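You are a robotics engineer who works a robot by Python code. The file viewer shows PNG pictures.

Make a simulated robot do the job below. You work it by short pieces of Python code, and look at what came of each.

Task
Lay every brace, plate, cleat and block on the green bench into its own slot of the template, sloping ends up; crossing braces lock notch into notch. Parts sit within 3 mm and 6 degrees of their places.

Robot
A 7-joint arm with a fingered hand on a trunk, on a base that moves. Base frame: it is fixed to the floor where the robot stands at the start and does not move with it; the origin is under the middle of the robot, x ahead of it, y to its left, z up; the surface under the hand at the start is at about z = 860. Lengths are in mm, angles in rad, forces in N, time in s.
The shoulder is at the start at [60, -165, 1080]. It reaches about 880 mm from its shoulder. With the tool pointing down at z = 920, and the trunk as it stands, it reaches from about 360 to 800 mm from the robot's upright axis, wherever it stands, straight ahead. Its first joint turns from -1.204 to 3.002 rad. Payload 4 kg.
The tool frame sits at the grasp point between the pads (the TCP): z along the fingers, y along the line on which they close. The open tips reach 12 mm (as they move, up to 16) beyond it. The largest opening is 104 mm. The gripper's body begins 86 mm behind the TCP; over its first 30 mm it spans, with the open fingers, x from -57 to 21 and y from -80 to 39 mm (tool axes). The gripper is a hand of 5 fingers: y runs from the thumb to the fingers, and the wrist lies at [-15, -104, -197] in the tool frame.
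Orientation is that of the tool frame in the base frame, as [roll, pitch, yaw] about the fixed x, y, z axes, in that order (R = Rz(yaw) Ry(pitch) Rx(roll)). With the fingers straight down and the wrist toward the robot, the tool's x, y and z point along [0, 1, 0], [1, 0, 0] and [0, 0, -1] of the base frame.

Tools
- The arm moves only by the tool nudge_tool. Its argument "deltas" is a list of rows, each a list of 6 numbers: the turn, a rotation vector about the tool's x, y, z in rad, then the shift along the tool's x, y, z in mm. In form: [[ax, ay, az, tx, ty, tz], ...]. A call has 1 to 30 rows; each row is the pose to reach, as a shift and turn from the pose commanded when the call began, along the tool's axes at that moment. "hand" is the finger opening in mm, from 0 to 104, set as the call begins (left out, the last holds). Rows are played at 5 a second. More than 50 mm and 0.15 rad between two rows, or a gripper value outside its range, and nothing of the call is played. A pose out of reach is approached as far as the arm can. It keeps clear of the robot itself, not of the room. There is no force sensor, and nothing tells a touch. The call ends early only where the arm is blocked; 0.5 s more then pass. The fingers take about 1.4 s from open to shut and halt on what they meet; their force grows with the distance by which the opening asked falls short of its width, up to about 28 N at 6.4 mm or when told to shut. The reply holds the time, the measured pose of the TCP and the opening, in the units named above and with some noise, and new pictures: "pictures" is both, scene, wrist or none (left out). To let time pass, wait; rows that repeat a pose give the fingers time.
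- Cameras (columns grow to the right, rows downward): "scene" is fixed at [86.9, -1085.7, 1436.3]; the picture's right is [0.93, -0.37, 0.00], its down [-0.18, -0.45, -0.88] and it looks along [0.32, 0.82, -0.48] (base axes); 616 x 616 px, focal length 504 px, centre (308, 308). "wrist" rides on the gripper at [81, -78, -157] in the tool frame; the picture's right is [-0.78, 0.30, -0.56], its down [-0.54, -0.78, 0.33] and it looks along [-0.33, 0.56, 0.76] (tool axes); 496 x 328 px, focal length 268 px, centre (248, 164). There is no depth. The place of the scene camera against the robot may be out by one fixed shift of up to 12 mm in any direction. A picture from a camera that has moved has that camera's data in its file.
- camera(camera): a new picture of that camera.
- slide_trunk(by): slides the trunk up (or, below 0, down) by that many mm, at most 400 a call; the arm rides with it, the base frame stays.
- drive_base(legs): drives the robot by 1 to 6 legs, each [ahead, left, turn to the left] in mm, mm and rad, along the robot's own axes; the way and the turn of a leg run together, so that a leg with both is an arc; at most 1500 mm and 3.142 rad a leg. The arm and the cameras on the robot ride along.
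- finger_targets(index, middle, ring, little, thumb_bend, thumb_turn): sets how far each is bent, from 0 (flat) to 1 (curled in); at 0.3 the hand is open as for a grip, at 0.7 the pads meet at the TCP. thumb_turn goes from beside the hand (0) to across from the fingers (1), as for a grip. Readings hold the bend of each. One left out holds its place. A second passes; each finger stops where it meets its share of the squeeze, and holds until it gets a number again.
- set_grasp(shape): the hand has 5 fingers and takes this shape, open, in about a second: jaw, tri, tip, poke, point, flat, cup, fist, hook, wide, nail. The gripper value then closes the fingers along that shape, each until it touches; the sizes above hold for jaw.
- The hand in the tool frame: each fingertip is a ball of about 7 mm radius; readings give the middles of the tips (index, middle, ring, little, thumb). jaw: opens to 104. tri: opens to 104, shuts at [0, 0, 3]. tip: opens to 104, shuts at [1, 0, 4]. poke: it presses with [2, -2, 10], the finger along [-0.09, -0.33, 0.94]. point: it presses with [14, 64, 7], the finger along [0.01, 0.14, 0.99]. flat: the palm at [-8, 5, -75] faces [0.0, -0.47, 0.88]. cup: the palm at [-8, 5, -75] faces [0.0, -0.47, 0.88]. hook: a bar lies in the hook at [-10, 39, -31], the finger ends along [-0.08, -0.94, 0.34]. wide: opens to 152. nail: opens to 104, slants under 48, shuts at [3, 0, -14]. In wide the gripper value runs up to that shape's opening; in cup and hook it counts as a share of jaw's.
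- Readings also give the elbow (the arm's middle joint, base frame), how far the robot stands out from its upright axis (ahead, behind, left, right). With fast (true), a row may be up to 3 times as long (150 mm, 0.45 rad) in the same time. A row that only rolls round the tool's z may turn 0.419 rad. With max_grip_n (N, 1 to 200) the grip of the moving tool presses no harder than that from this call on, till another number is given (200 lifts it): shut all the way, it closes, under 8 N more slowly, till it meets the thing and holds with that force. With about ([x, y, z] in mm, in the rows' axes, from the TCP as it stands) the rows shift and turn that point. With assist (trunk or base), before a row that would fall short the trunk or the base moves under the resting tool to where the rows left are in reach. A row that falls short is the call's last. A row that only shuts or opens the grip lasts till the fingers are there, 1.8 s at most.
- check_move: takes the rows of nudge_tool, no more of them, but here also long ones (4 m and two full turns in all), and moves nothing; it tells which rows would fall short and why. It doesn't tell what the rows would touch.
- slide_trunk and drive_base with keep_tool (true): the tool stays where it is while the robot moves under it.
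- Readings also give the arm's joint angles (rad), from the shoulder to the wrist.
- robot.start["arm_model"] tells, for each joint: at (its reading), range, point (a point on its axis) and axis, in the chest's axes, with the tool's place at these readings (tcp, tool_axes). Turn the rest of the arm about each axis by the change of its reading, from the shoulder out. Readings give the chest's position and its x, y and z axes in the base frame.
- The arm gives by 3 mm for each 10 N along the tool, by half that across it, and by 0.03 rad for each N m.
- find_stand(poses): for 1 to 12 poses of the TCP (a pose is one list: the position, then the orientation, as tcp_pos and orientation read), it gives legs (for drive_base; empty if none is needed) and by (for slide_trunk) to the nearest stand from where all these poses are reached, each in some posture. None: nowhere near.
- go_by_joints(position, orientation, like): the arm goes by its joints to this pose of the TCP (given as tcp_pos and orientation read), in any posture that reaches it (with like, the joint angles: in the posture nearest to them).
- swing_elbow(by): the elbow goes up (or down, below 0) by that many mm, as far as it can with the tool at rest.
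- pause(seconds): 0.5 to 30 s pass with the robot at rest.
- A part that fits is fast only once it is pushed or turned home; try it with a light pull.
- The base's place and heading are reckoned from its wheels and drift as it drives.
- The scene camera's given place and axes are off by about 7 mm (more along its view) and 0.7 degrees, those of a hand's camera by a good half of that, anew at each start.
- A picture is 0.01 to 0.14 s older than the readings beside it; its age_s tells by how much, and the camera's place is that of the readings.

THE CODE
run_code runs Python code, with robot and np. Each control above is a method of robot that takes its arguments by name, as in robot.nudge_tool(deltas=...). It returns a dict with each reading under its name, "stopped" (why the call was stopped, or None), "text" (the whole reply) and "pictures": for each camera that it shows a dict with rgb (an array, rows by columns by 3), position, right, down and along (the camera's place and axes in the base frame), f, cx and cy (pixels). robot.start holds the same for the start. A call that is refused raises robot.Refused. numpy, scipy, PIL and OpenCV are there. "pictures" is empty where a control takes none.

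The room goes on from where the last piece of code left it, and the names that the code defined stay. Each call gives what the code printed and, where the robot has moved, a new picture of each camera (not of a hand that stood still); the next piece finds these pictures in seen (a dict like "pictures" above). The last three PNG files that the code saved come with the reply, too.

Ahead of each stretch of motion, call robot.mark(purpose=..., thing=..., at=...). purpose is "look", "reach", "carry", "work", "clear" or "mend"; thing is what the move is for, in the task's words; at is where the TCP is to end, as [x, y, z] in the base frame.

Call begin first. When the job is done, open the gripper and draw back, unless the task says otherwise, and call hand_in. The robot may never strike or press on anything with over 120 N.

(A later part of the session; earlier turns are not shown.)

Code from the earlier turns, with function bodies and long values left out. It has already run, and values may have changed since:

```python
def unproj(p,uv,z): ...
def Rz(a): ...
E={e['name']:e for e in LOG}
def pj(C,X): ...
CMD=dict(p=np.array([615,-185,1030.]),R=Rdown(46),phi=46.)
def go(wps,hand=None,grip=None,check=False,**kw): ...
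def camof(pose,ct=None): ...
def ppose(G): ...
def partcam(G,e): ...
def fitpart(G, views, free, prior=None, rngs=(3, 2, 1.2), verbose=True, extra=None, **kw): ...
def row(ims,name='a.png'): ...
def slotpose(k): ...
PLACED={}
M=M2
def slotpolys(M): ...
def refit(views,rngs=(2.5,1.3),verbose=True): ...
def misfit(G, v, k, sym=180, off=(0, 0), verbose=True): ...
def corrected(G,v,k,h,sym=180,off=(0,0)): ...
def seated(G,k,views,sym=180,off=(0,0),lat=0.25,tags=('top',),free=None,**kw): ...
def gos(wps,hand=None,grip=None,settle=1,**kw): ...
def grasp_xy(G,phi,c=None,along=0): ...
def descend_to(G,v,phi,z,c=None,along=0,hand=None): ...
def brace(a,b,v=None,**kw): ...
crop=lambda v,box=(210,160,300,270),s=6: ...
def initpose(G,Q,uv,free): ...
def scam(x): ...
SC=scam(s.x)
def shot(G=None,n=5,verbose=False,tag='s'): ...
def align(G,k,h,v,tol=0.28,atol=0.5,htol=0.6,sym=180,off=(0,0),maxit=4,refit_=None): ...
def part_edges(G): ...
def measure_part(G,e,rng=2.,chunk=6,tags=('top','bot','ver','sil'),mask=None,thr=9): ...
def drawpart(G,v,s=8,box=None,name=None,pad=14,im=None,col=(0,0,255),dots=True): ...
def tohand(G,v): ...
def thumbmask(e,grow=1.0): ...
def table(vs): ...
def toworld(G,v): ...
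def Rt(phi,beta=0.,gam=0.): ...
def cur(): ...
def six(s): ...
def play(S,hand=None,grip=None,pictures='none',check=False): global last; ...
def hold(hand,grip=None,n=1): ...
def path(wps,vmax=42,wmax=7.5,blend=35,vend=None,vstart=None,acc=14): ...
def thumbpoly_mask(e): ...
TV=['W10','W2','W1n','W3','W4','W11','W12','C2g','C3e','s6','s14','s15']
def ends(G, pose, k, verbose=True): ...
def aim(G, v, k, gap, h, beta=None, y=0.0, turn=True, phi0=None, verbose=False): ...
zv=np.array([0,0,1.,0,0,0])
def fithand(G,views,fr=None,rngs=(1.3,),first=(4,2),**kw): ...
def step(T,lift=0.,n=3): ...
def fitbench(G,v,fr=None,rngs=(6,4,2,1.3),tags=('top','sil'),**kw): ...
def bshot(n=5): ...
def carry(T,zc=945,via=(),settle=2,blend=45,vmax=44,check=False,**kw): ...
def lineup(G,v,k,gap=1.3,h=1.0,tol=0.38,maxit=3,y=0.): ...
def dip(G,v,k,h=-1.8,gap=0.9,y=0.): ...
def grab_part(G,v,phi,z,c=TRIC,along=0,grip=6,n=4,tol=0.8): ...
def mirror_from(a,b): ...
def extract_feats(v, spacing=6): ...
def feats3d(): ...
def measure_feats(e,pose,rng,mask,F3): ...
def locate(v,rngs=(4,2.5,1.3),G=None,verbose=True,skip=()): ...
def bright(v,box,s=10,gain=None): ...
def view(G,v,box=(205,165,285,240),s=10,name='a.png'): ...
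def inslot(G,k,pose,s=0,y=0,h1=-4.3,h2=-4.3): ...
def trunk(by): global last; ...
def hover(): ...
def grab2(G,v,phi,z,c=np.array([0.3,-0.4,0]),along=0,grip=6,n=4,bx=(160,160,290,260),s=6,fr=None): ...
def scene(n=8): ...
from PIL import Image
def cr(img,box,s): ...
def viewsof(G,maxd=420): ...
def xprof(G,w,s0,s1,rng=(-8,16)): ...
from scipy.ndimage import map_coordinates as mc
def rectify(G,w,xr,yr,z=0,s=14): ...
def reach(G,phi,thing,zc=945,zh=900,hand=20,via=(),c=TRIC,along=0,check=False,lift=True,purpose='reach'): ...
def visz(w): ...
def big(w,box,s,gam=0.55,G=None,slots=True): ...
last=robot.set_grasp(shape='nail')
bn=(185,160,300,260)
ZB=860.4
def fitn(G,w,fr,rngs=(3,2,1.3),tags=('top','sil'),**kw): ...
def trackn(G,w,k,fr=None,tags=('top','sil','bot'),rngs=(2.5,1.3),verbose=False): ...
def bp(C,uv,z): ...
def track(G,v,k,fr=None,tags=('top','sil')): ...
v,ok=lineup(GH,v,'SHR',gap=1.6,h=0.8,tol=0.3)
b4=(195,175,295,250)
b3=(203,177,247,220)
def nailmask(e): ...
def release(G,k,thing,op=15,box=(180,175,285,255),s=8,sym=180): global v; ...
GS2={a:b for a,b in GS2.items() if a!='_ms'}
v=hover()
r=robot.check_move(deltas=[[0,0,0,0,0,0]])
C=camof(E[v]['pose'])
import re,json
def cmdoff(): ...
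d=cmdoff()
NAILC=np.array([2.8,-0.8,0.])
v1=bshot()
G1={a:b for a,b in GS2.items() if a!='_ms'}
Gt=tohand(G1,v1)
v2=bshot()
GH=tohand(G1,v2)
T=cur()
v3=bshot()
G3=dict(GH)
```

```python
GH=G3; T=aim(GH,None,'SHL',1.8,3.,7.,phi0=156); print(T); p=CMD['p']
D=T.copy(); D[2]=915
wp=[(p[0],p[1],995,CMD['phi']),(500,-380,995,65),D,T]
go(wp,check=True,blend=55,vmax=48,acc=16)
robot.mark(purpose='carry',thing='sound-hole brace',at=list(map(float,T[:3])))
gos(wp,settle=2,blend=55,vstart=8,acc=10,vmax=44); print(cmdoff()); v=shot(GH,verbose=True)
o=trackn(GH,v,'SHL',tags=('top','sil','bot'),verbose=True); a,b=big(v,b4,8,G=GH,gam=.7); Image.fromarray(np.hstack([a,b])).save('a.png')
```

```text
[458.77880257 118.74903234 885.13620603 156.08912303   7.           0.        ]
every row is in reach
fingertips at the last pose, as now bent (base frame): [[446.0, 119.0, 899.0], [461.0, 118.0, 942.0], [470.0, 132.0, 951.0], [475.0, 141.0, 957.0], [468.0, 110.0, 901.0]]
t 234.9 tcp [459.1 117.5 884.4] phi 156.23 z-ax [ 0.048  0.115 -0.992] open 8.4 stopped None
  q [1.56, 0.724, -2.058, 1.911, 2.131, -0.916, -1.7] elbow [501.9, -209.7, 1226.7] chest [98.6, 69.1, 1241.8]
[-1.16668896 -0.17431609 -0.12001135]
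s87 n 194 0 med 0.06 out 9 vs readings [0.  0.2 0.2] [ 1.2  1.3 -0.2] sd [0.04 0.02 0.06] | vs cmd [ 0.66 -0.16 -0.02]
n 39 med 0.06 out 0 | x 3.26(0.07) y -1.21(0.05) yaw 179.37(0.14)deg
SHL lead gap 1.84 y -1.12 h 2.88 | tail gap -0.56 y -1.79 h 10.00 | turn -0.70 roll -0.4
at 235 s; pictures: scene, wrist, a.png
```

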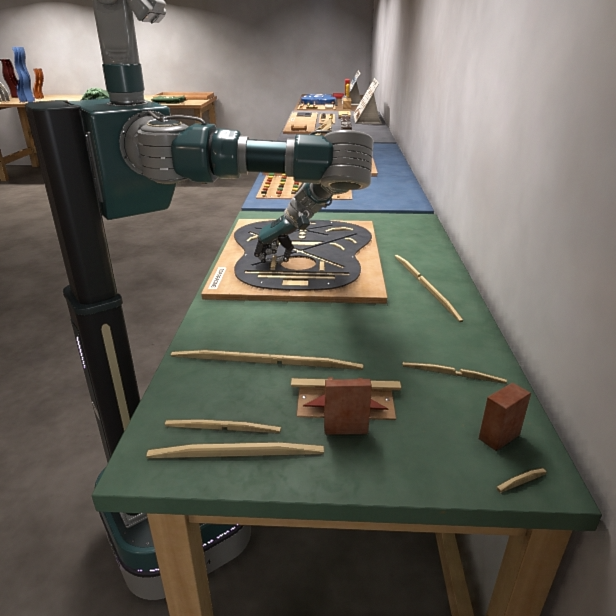

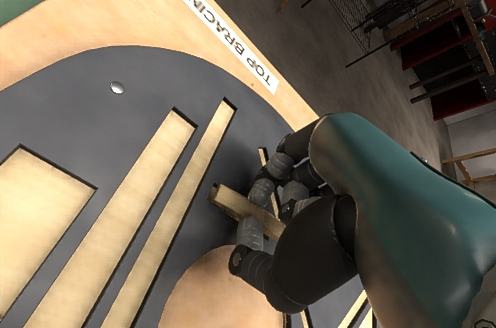

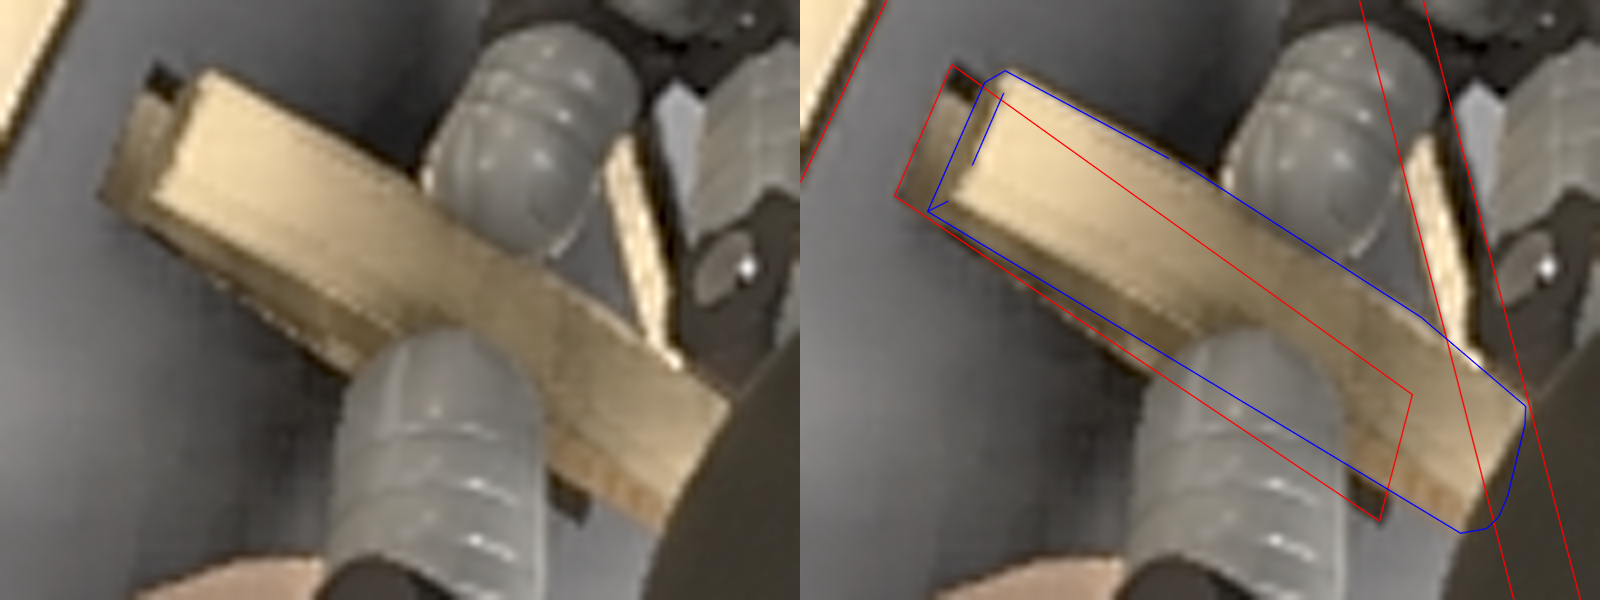

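```python
TV.append(v); refit(TV,(1.5,),False); print({k:round(float(M['SHL'+k]),2) for k in 'uvaLW'},{k:round(float(M['SHR'+k]),2) for k in 'uvaLW'},M['zt'])
M.update(SHLa=90.05,SHLL=56.6,SHLW=12.63,SHLv=(M['SHLv']+M['SHRv'])/2)
o=trackn(GH,v,'SHL',tags=('top','sil','bot'))
v,ok=lineup(GH,v,'SHL',gap=1.2,h=0.7,tol=0.25); print(ok); print({k:np.round(GH[k],3) for k in('x','y','z','yaw','pit','rol')})
a,b=big(v,b4,8,G=GH,gam=.7); Image.fromarray(np.hstack([a,b])).save('a.png')
```

```text
{'u': -67.04, 'v': -106.1, 'a': 1.58, 'L': 56.8, 'W': 12.55} {'u': 65.13, 'v': -105.87, 'a': 1.57, 'L': 56.53, 'W': 12.66} 885.94066388262
SHL lead gap 4.48 y 12.09 h 2.86 | tail gap 4.00 y -15.66 h 9.99 | turn -29.97 roll 3.3
Traceback (most recent call last):
  File "code161", line 4, in <module>
    v,ok=lineup(GH,v,'SHL',gap=1.2,h=0.7,tol=0.25); print(ok); print({k:np.round(GH[k],3) for k in('x','y','z','yaw','pit','rol')})
         ~~~~~~^^^^^^^^^^^^^^^^^^^^^^^^^^^^^^^^^^^
  File "code88", line 10, in lineup
    else: play([T,T,T])
          ~~~~^^^^^^^^^
  File "code72", line 12, in play
    r=robot.nudge_tool(deltas=rows,pictures=pictures,**kw)
Refused: row 1 steps farther than a row can; nothing moved
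at 235 s; pictures: scene, wrist
```

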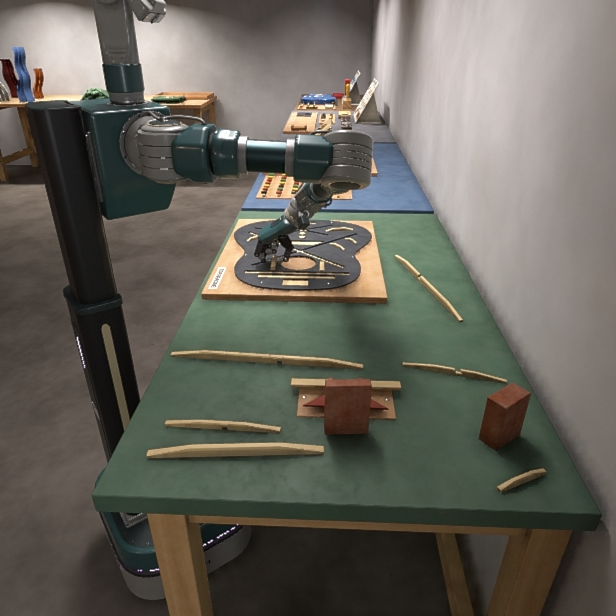

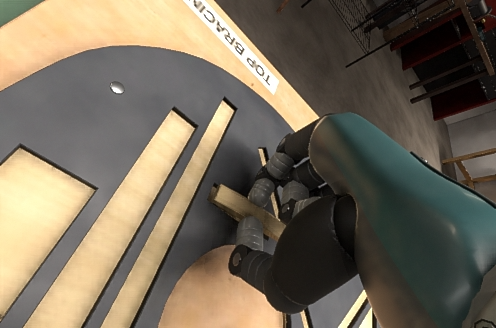

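```python
M['SHLa']=np.radians(90.08)
def lineup(G,v,k,gap=1.3,h=1.0,tol=0.38,maxit=3,y=0.):
    for it in range(maxit):
        o=ends(G,E[v]['pose'],k,False)
        T=aim(G,v,k,gap,h,y=y,turn=abs(o['y2']-o['y'])>0.45); d=abs(T[2]-cur()[2])
        assert np.linalg.norm((T-cur())[:2])<7 and abs(T[3]-cur()[3])<4 and d<12, ('large correction',T-cur())
        if d>2.5: gos([T],settle=2,vend=3,acc=5,vstart=4)
        else: play([T,T,T])
        v=shot(G); o=track(G,v,k)
        if abs(o['y']-y)<tol and o['gap']>0.5 and o['h']<h+1.5 and abs(o['y2']-o['y'])<0.9: return v,True
    return v,False
o=trackn(GH,v,'SHL',tags=('top','sil','bot'))
v,ok=lineup(GH,v,'SHL',gap=1.2,h=0.7,tol=0.27); print(ok); print({k:np.round(GH[k],3) for k in('x','y','z','yaw','pit','rol')})
a,b=big(v,b4,8,G=GH,gam=.7); Image.fromarray(np.hstack([a,b])).save('a.png')
```

```text
SHL lead gap 1.62 y -1.16 h 2.86 | tail gap -0.56 y -1.71 h 9.99 | turn -0.56 roll -0.4
SHL lead gap 2.03 y 1.38 h 0.17 | tail gap -0.97 y 0.79 h 7.31 | turn -0.61 roll -0.6
SHL lead gap 0.62 y -0.56 h 0.58 | tail gap 0.44 y -0.16 h 7.70 | turn 0.42 roll -0.1
SHL lead gap 1.53 y 0.09 h 1.36 | tail gap -0.46 y 0.68 h 8.55 | turn 0.60 roll -0.1
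True
{'x': np.float64(3.228), 'y': np.float64(-1.15), 'z': np.float64(-7.8), 'yaw': np.float64(3.132), 'pit': np.float64(-0.003), 'rol': np.float64(0.001)}
at 237 s; pictures: scene, wrist, a.png
```

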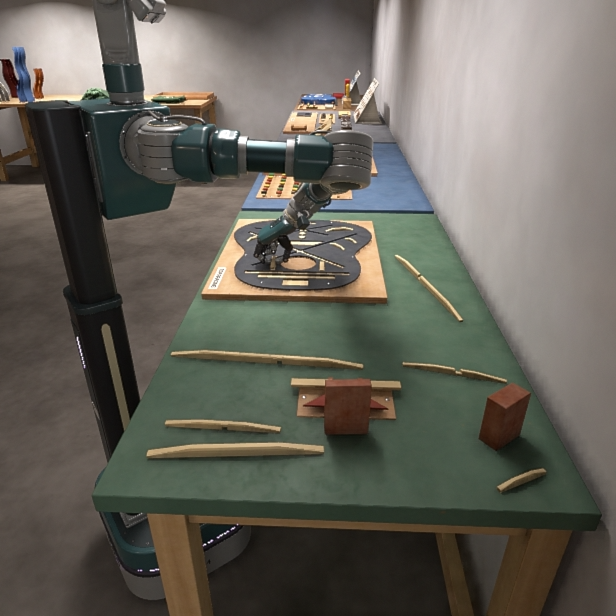

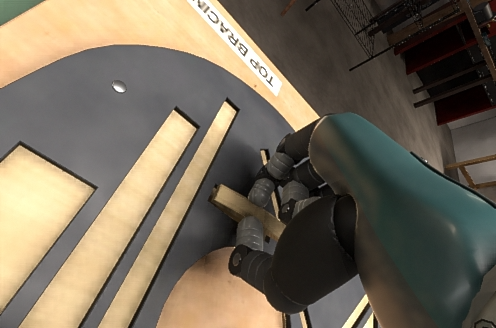

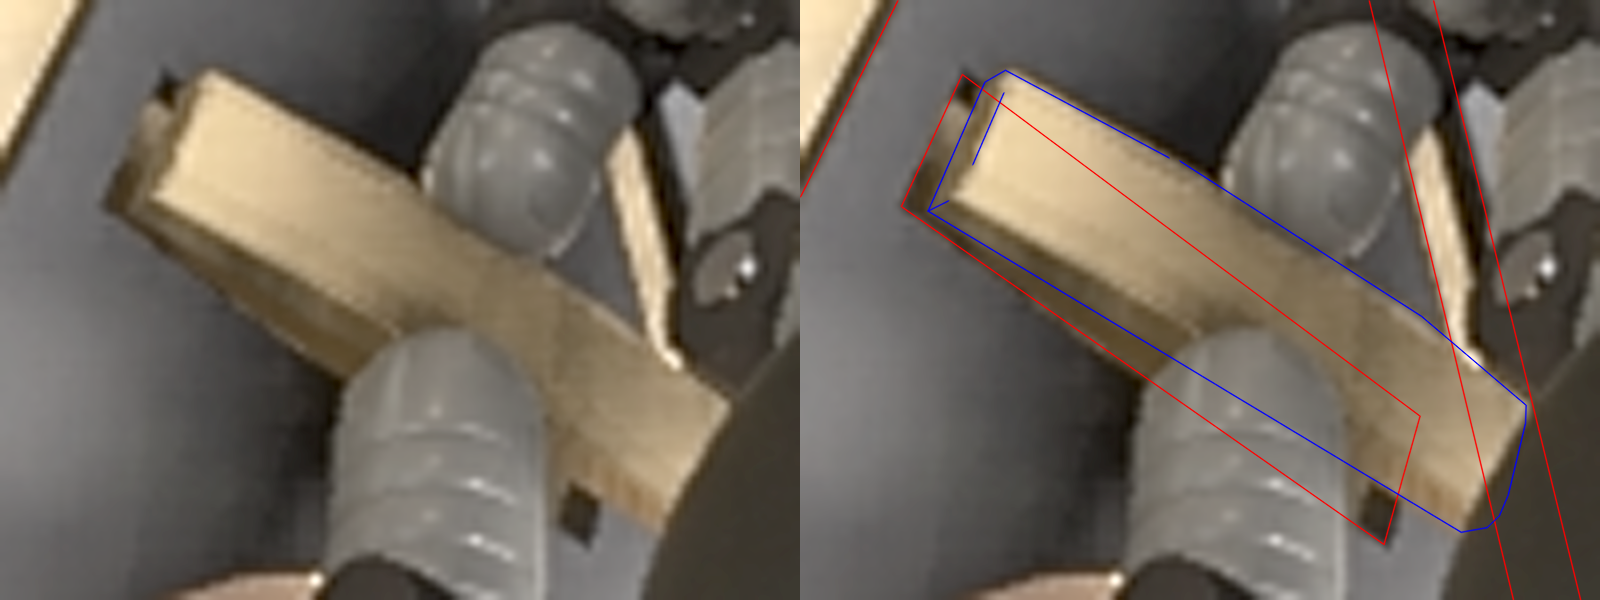

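```python
v,o=dip(GH,v,'SHL',h=-2.0,gap=0.9,y=0.05); print({k:np.round(GH[k],3) for k in('x','y','z','yaw','pit','rol')})
a,b=big(v,b4,8,G=GH,gam=.7); Image.fromarray(np.hstack([a,b])).save('a.png')
```

```text
s90 t 237.0 off[ 0.18  0.60 -0.06  2.84 -3.39 -0.97] [1.557, 0.717, -2.058, 1.911, 2.121, -0.922, -1.703]
  s91 t 237.9 off[-0.18  0.18 -0.55  3.62 -2.34 -0.04] dcmd[-0.21 -0.59 -3.36  0.00] dact[-0.58 -1.01 -3.85  0.93] [1.55, 0.717, -2.059, 1.909, 2.115, -0.916, -1.707]
SHL lead gap 0.85 y 0.81 h -2.44 | tail gap 0.22 y 0.22 h 4.77 | turn -0.61 roll -0.2
open 8.7
{'x': np.float64(2.739), 'y': np.float64(-1.137), 'z': np.float64(-7.8), 'yaw': np.float64(3.11), 'pit': np.float64(-0.003), 'rol': np.float64(0.001)}
at 238 s; pictures: scene, wrist, a.png
```

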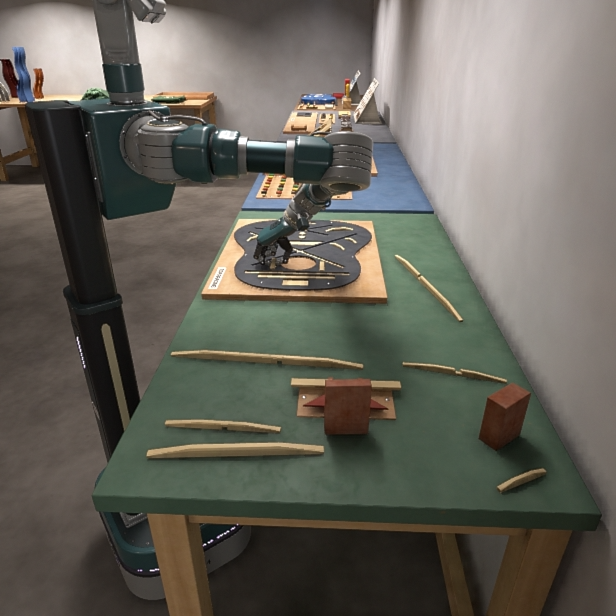

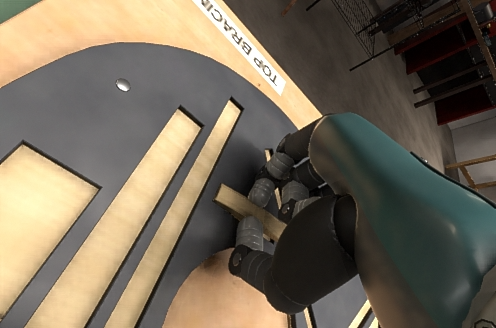

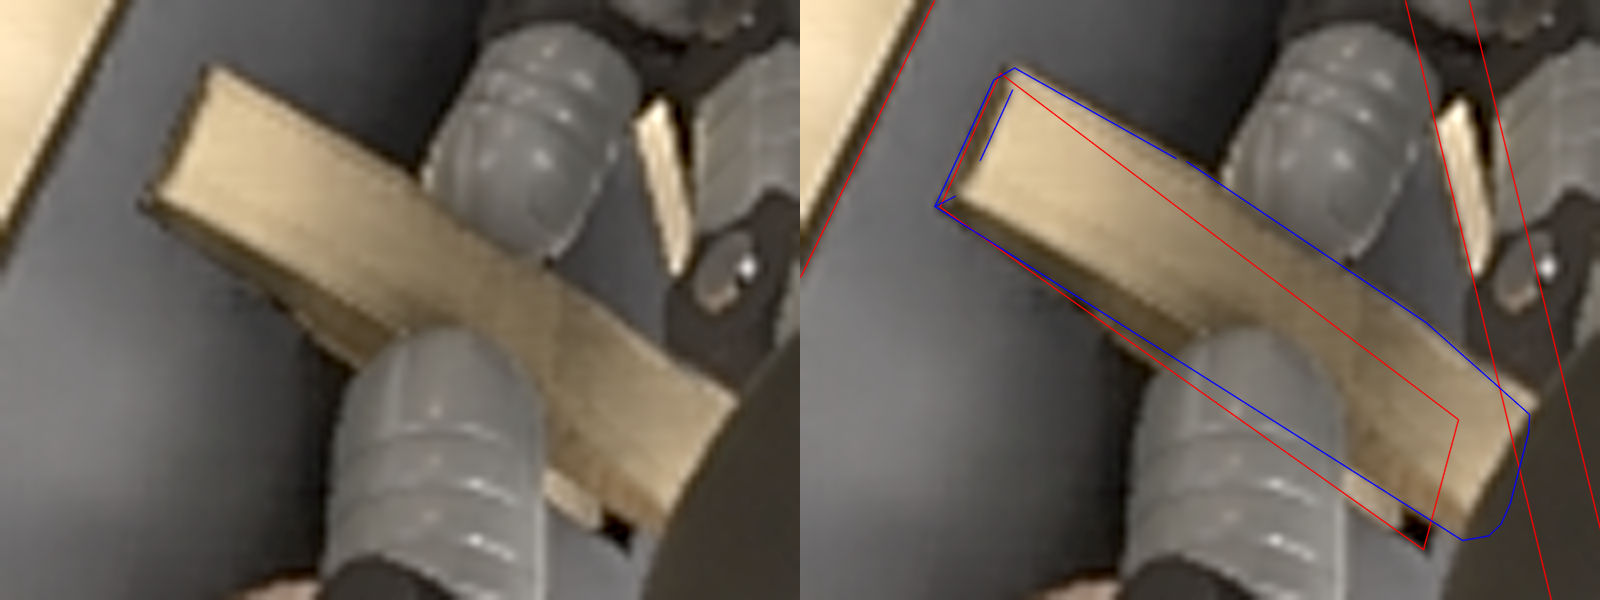

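```python
import matplotlib
def profs(G,w,k=None,n=(-4,5)):
    # colour profile across the leading end (along -x), and across the near side close to the end
    e=E[w]; C=camof(e['pose']); p,R=ppose(G)
    if G.get('hand'): p=e['pose'][0]+e['pose'][1]@p; R=e['pose'][1]@R
    ax=R[:,0]*np.sign(R[:,0]@e['pose'][1][:,0]); ay=R[:,1]*np.sign(R[:,1]@e['pose'][1][:,1]); lead=p+ax*G['L']/2
    out=[]
    for A,B,dirn in ((lead-ay*G['W']*0.3,lead+ay*G['W']*0.2,-ax),(lead-ay*G['W']/2-ax*1.5,lead-ay*G['W']/2-ax*6,ay)):
        a,b=pj(C,A),pj(C,B); t=(b-a)/np.linalg.norm(b-a); nn=np.array([-t[1],t[0]]); nn*=np.sign(nn@(pj(C,A+dirn)-a))
        ss=np.arange(n[0],n[1]+.01,0.5); P=a+np.linspace(0,1,9)[:,None,None]*(b-a)+ss[None,:,None]*nn-0.5
        out.append(np.array([mc(e['pic']['rgb'][...,c].astype(float),[P[...,1],P[...,0]],order=1).mean(0) for c in range(3)]))
    return ss,out
np.set_printoptions(linewidth=200,suppress=True)
for w,G_ in ((v3,dict(G3)),('s90',dict(GH,x=3.228,y=-1.15,yaw=3.132)),(v,GH)):
    if w==v3: fitpart(G_,[v3],dict(x=1,y=1,yaw=.03),rngs=(2.5,1.5),chunk=3,thr=4,tags=('top','sil'),mask=nailmask(E[v3]),verbose=False)
    ss,(pe,ps)=profs(G_,w); print(w,'   ',ss)
    print(' end R  ',np.round(pe[0])); print(' end R-B',np.round(pe[0]-pe[2])); print(' side R  ',np.round(ps[0])); print(' side R-B',np.round(ps[0]-ps[2]))
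a,b=big(v,b3,16,G=GH); Image.fromarray(np.hstack([a,b])).save('a.png')
```

```text
Traceback (most recent call last):
  File "code164", line 1, in <module>
    import matplotlib
ModuleNotFoundError: No module named 'matplotlib'
at 238 s; pictures: none, as the robot has not moved
```

```python
def profs(G,w,k=None,n=(-4,5)):
    e=E[w]; C=camof(e['pose']); p,R=ppose(G)
    if G.get('hand'): p=e['pose'][0]+e['pose'][1]@p; R=e['pose'][1]@R
    ax=R[:,0]*np.sign(R[:,0]@e['pose'][1][:,0]); ay=R[:,1]*np.sign(R[:,1]@e['pose'][1][:,1]); lead=p+ax*G['L']/2
    out=[]
    for A,B,dirn in ((lead-ay*G['W']*0.3,lead+ay*G['W']*0.2,-ax),(lead-ay*G['W']/2-ax*1.5,lead-ay*G['W']/2-ax*6,ay)):
        a,b=pj(C,A),pj(C,B); t=(b-a)/np.linalg.norm(b-a); nn=np.array([-t[1],t[0]]); nn*=np.sign(nn@(pj(C,A+dirn)-a))
        ss=np.arange(n[0],n[1]+.01,0.5); P=a+np.linspace(0,1,9)[:,None,None]*(b-a)+ss[None,:,None]*nn-0.5
        out.append(np.array([mc(e['pic']['rgb'][...,c].astype(float),[P[...,1],P[...,0]],order=1).mean(0) for c in range(3)]))
    return ss,out
np.set_printoptions(linewidth=200,suppress=True)
for w,G_ in ((v3,dict(G3)),('s90',dict(GH,x=3.228,y=-1.15,yaw=3.132)),(v,GH)):
    if w==v3: fitpart(G_,[v3],dict(x=1,y=1,yaw=.03),rngs=(2.5,1.5),chunk=3,thr=4,tags=('top','sil'),mask=nailmask(E[v3]),verbose=False)
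    ss,(pe,ps)=profs(G_,w); print(w,'   ',ss)
    print(' end R  ',np.round(pe[0])); print(' end R-B',np.round(pe[0]-pe[2])); print(' side R  ',np.round(ps[0])); print(' side R-B',np.round(ps[0]-ps[2]))
a,b=big(v,b3,16,G=GH); Image.fromarray(np.hstack([a,b])).save('a.png')
```

```text
g86     [-4.  -3.5 -3.  -2.5 -2.  -1.5 -1.  -0.5  0.   0.5  1.   1.5  2.   2.5  3.   3.5  4.   4.5  5. ]
 end R   [ 72.  71.  70.  70.  70.  71.  75.  87. 112. 138. 151. 154. 157. 169. 189. 204. 208. 207. 204.]
 end R-B [ 2.  2.  2.  3.  5. 10. 16. 25. 35. 45. 54. 60. 65. 69. 72. 74. 76. 76. 77.]
 side R   [ 51.  51.  50.  50.  50.  52.  56.  61.  66.  71.  73.  73.  76.  89. 120. 157. 183. 195. 196.]
 side R-B [ 2.  2.  3.  3.  5.  8. 13. 19. 25. 31. 36. 40. 45. 50. 55. 61. 66. 70. 73.]
s90     [-4.  -3.5 -3.  -2.5 -2.  -1.5 -1.  -0.5  0.   0.5  1.   1.5  2.   2.5  3.   3.5  4.   4.5  5. ]
 end R   [ 57.  55.  54.  55.  58.  61.  63.  64.  65.  65.  66.  70.  83. 107. 136. 159. 171. 174. 174.]
 end R-B [ 7. 11. 15. 20. 23. 26. 27. 28. 29. 30. 33. 36. 41. 47. 53. 58. 62. 64. 66.]
 side R   [ 46.  46.  46.  43.  38.  34.  33.  39.  48.  55.  58.  57.  58.  66.  87. 119. 145. 158. 163.]
 side R-B [ 2.  4.  6.  8. 12. 15. 18. 20. 22. 23. 25. 27. 30. 35. 40. 46. 52. 57. 60.]
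s91     [-4.  -3.5 -3.  -2.5 -2.  -1.5 -1.  -0.5  0.   0.5  1.   1.5  2.   2.5  3.   3.5  4.   4.5  5. ]
 end R   [ 59.  58.  57.  56.  55.  55.  55.  53.  50.  47.  49.  53.  67.  96. 128. 154. 168. 173. 171.]
 end R-B [ 1.  1.  1.  1.  1.  2.  3.  5.  9. 14. 20. 27. 34. 42. 49. 55. 60. 63. 65.]
 side R   [ 51.  50.  49.  49.  48.  48.  46.  42.  38.  38.  39.  41.  47.  63.  92. 124. 146. 155. 159.]
 side R-B [ 1.  1.  1.  2.  2.  3.  5.  7. 11. 14. 18. 22. 27. 33. 40. 46. 52. 56. 59.]
at 238 s; pictures: a.png
```

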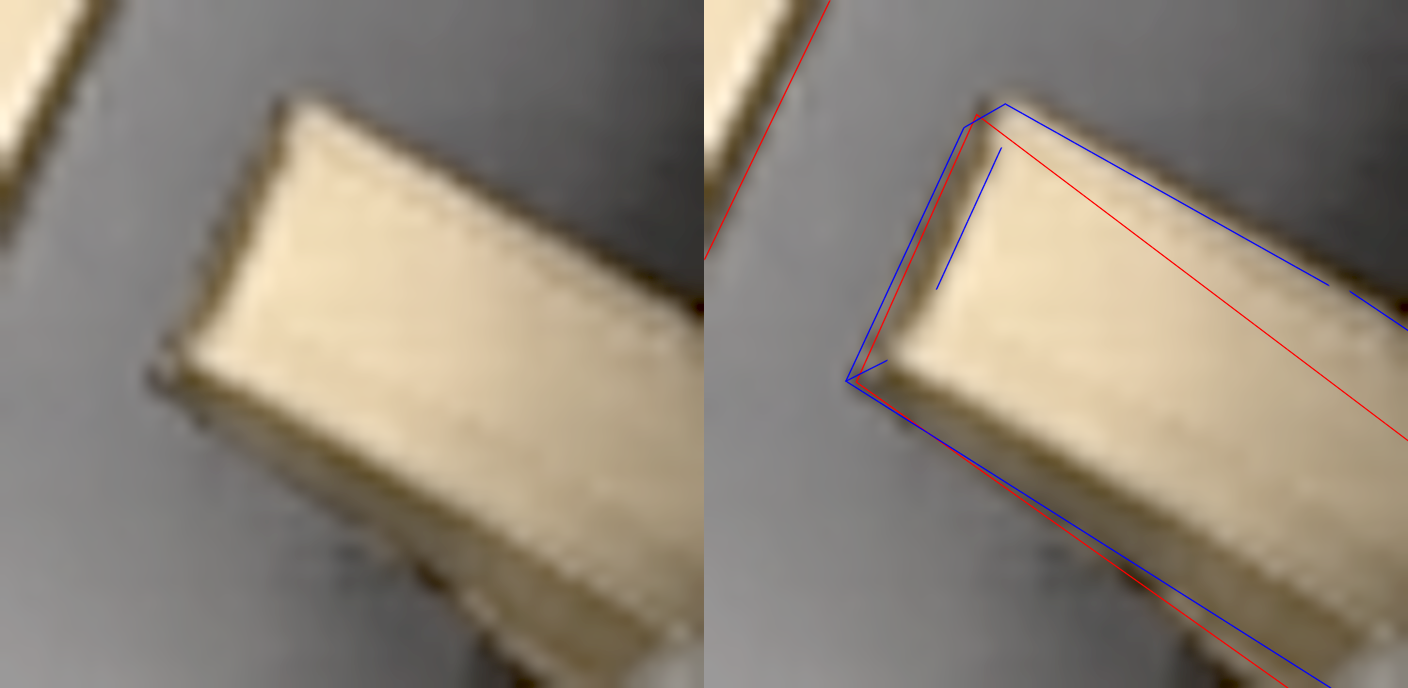

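```python
ims=[]
for w in ('s90',v):
    Gq=dict(GH); Gq.update(x=3.23,y=-1.15,z=-7.8,yaw=3.132,pit=-0.003,rol=0.)
    fitpart(Gq,[w],dict(x=.3,y=.15,yaw=.01,pit=.1,z=2,rol=.03),rngs=(2,1.3,1.3),chunk=2.5,thr=4,tags=('top','sil'),mask=nailmask(E[w])); ends(Gq,E[w]['pose'],'SHL')
    raw,im=big(w,b4,8,gam=.7); ims.append(drawpart(Gq,w,8,b4,None,im=im))
A_=bright('s90',b4,8); B_=bright(v,b4,8)
mix=np.stack([A_[...,0],B_[...,0],B_[...,0]],-1)
Image.fromarray(np.vstack([np.hstack(ims),np.hstack([mix,mix*0])])).save('a.png')
```

```text
n 21 med 0.07 out 0 | x 3.24(0.20) y -1.15(0.14) yaw 179.37(0.44)deg pit -0.15(0.69)deg z -7.81(0.27) rol 1.13(1.42)deg
SHL lead gap 1.51 y 0.12 h 1.37 | tail gap -0.45 y 0.64 h 8.56 | turn 0.54 roll -1.2
n 22 med 0.07 out 2 | x 3.26(0.21) y -1.14(0.14) yaw 179.36(0.44)deg pit 1.66(0.70)deg z -7.91(0.29) rol 0.84(1.54)deg
SHL lead gap 0.22 y 0.22 h -1.51 | tail gap 0.65 y 0.77 h 3.93 | turn 0.57 roll -0.9
at 238 s; pictures: a.png
```

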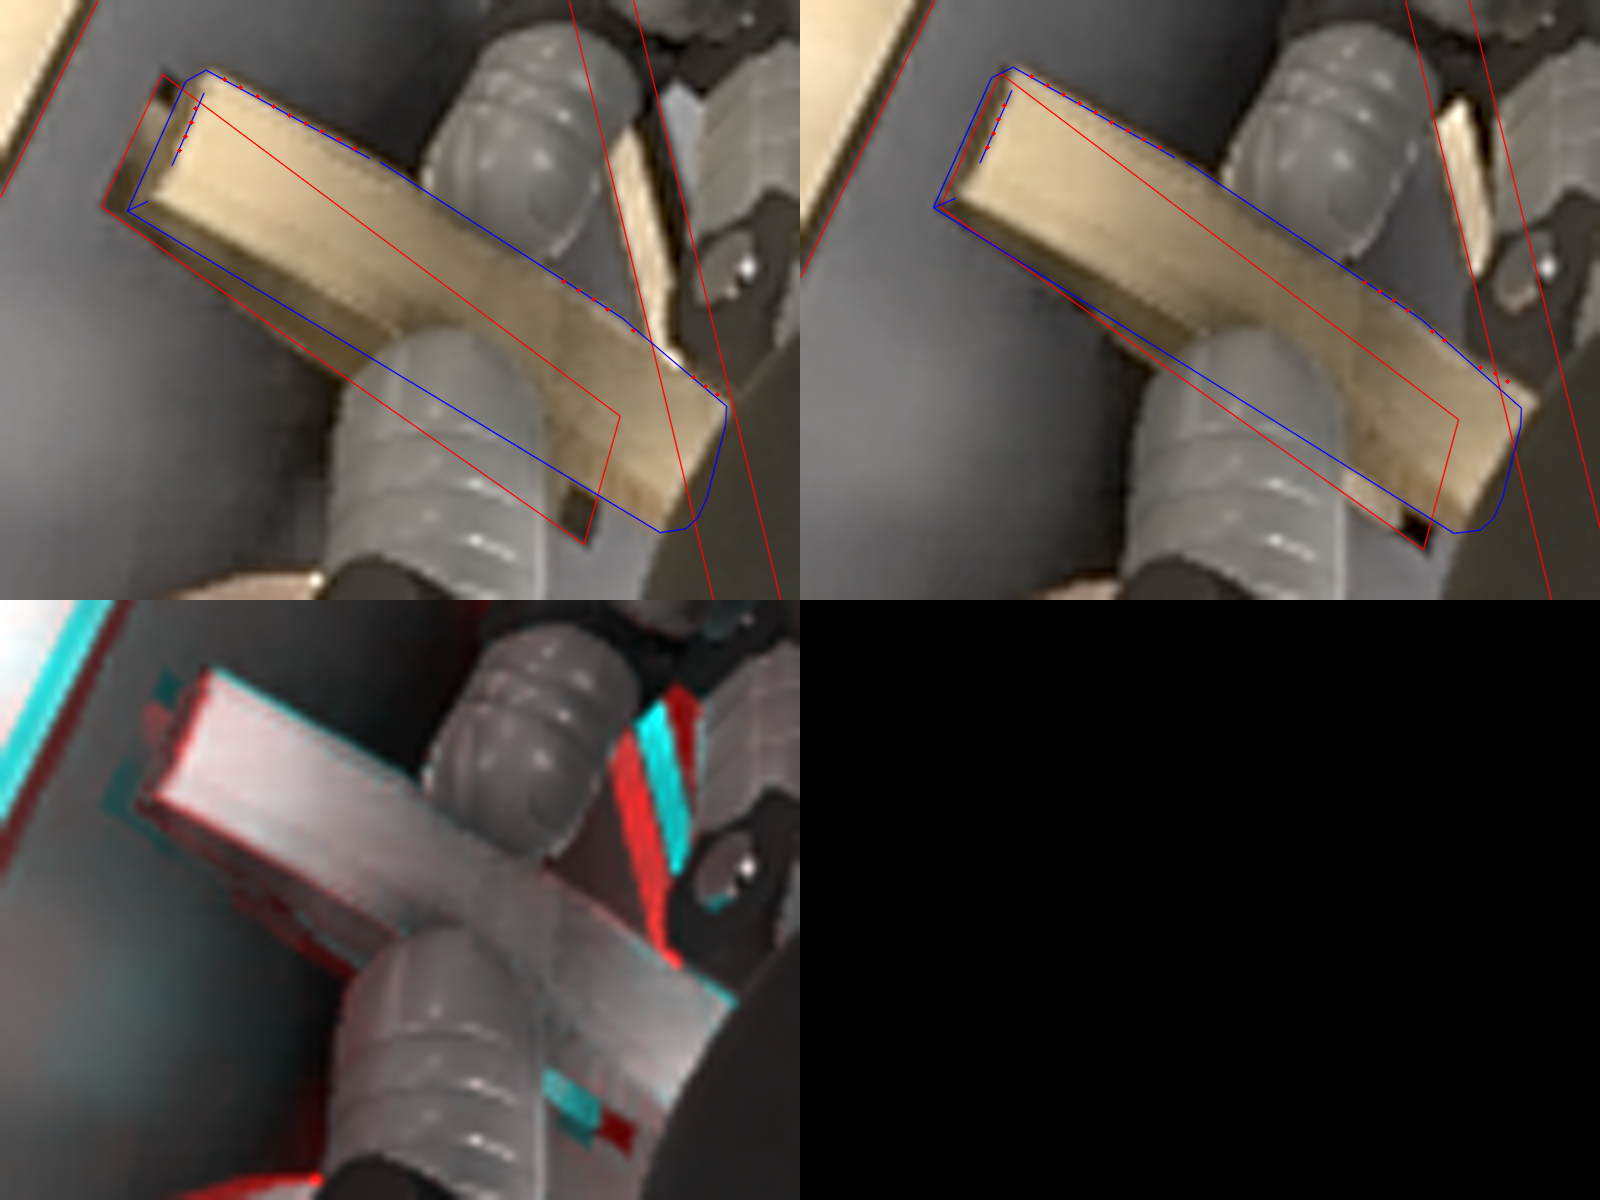

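```python
H=release(GH,'SHL','sound-hole brace',op=21,box=b4,s=8)
```

```text
t 239.4 open 21.7 tips [[2.3, 16.8, -14.2], [-8.2, -4.2, -48.3], [1.9, -19.3, -14.9]]
n 24 med 0.04 out 0 | x 457.30(0.10) y 113.80(0.24) z 882.36(0.28) yaw 65.71(0.22)deg pit -0.20(0.26)deg rol 2.12(1.09)deg
SHL off along 0.09 across -0.13 height -3.58 turn -0.34 deg; pitch 0.20 roll 2.12 world [ 0.16  0.03 -3.58]
SHL lead gap 0.39 y 0.04 h -3.68 | tail gap 0.21 y -0.30 h -3.49 | turn -0.34 roll -2.1
at 239 s; pictures: scene, wrist, a.png
```

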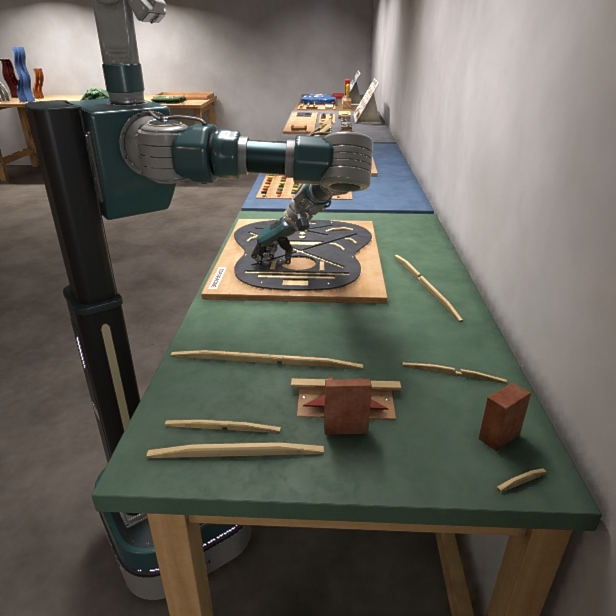

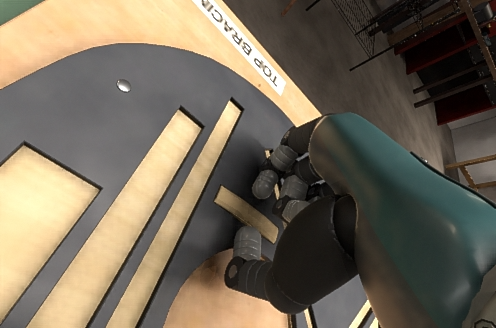

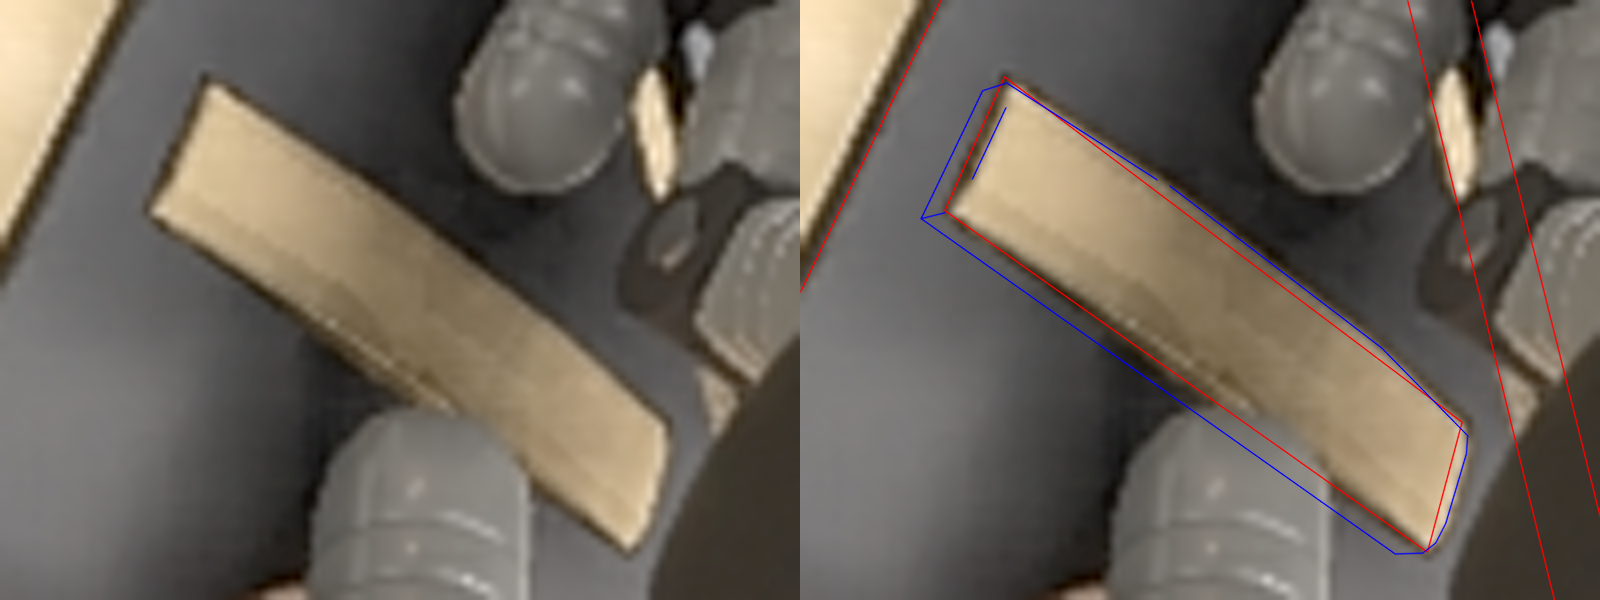

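```python
PLACED['SHL']=H
def listviews(G,maxd=520,pts=(0,)):
    p,R=ppose(G); out=[]
    for k,e in E.items():
        if 'pose' not in e: continue
        C=camof(e['pose']); ok=[]
        for s in pts:
            q=p+R[:,0]*s+[0,0,6]; uv=pj(C,q); dep=(q-C[0])@C[1][:,2]
            vis=dep>0 and 3<uv[0]<493 and 3<uv[1]<325 and not (uv[0]>305 and uv[1]>110+(uv[0]-330)*0.45) and not(uv[0]>225 and uv[1]>215)
            ok.append(int(vis))
        d=R.T@(p+[0,0,8]-C[0])
        if any(ok) and np.linalg.norm(d)<maxd: print(k,ok,'dist %.0f'%np.linalg.norm(d),'side %.0f'%np.degrees(np.arctan2(d[1],-d[2])),'along %.0f'%np.degrees(np.arctan2(d[0],-d[2]))); out.append(k)
    return out
GTA=brace((564,-391),(714,-510),W=7.1,H=13,he=5,r0=50); GTA['L']=195.; print(GTA)
listviews(GTA,pts=(-97,0,97))
GTB=brace((100,-392),(275,-481),W=9.5,H=13,he=5,r0=50); GTB['L']=195.; print(GTB)
listviews(GTB,pts=(-97,0,97))
sp=scene(6)
Image.fromarray(np.vstack([cr(sp['rgb'],(395,352,515,392),13),cr(sp['rgb'],(162,408,282,440),13)])).save('a.png')
```

```text
{'x': np.float64(639.0), 'y': np.float64(-450.5), 'z': 860.4, 'yaw': -0.670662661408426, 'L': 195.0, 'W': 7.1, 'H': 13, 'he': 5, 'r0': 50}
h60 [1, 0, 0] dist 202 side 9 along 20
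g61 [1, 0, 0] dist 175 side 10 along 24
g62 [1, 0, 0] dist 175 side 10 along 24
h64 [1, 0, 0] dist 191 side -1 along 19
g65 [1, 0, 0] dist 168 side 0 along 22
g66 [1, 0, 0] dist 169 side 0 along 22
g67 [1, 0, 0] dist 179 side 0 along 20
h83 [0, 1, 1] dist 361 side 59 along 42
g84 [0, 0, 1] dist 346 side 63 along 48
g85 [0, 0, 1] dist 344 side 63 along 48
g86 [0, 0, 1] dist 350 side 61 along 46
{'x': np.float64(187.5), 'y': np.float64(-436.5), 'z': 860.4, 'yaw': -0.4704812156105449, 'L': 195.0, 'W': 9.5, 'H': 13, 'he': 5, 'r0': 50}
W0 [0, 0, 1] dist 459 side -18 along -1
at 239 s; pictures: a.png
```

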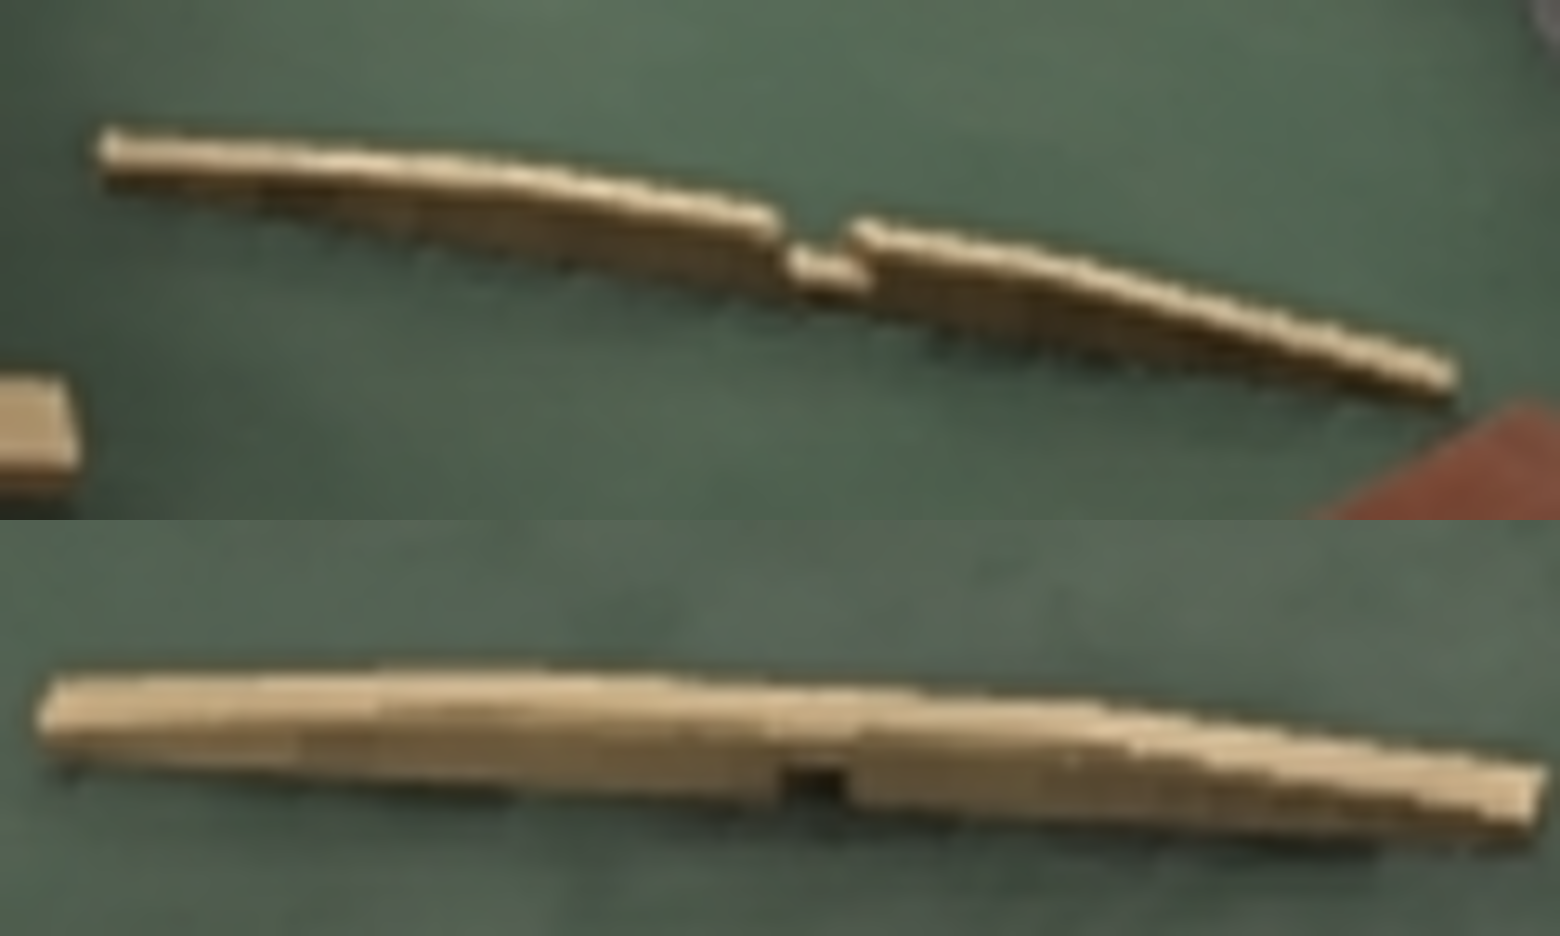

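```python
def U(px,py,box,s,z): return unproj(SC,(box[0]+px/s,box[1]+py/s),z)
bA=(395,352); bB=(162,408)
a=U(100,150,bA,13,ZB+4.5); b=U(1455,378,bA,13,ZB+4.5); n=U(828,268,bA,13,ZB+7); u=(b-a)/np.linalg.norm(b-a); print('TA',a,b,np.linalg.norm(b-a),'notch from a',(n-a)@u, 'across',np.cross(u,n-a)[2])
a=U(45,708,bB,13,ZB+4.5)+0; a=unproj(SC,(162+45/13,408+(708-520)/13),ZB+4.5); b=unproj(SC,(162+1540/13,408+(795-520)/13),ZB+4.5); n=unproj(SC,(162+815/13,408+(800-520)/13),ZB); u=(b-a)/np.linalg.norm(b-a); print('TB',a,b,np.linalg.norm(b-a),'notch (near face) from a',(n-a)@u,np.cross(u,n-a)[2])
def crossing(k1,k2):
    c1,a1=slotpose(k1); c2,a2=slotpose(k2); d1=Rz(np.radians(a1))[:2,0]; d2=Rz(np.radians(a2))[:2,0]
    s=np.linalg.solve(np.c_[d1,-d2],(c2-c1)[:2]); return s,c1[:2]+d1*s[0],a1,a2
print(crossing('T1','T2'),crossing('X1','X2'))
G=dict(GTA); fitpart(G,['h64','g65','h60','g61','h83','g84'],dict(x=8,y=8,yaw=.05),rngs=(8,5,3),chunk=6,thr=6,tags=('top','sil'))
row([drawpart(G,'g65',5,(0,190,130,328),None),drawpart(G,'h83',7,(210,0,330,70),None)],'a.png')
```

```text
TA [ 561.77055717 -391.49930935  864.9       ] [ 715.31954087 -513.52404198  864.9       ] 196.1308893763861 notch from a 107.60841879699429 across -2.4696240625604773
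TB [  99.27073744 -393.65044495  864.9       ] [ 274.88227074 -480.48567209  864.9       ] 195.90754784403944 notch (near face) from a 102.24080096401363 -3.8154065209234247
(array([-7.40383859, -7.61334302]), array([631.69849961, 342.84113303]), np.float64(3.979439172942548), np.float64(127.96522267041446)) (array([-30.16840961, -30.04161296]), array([560.7711774 , 183.71062494]), np.float64(16.991305710735876), np.float64(114.97159122360132))
n 101 med 0.63 out 62 | x 639.13(0.13) y -449.51(0.14) yaw -38.01(0.10)deg
at 239 s; pictures: a.png
```

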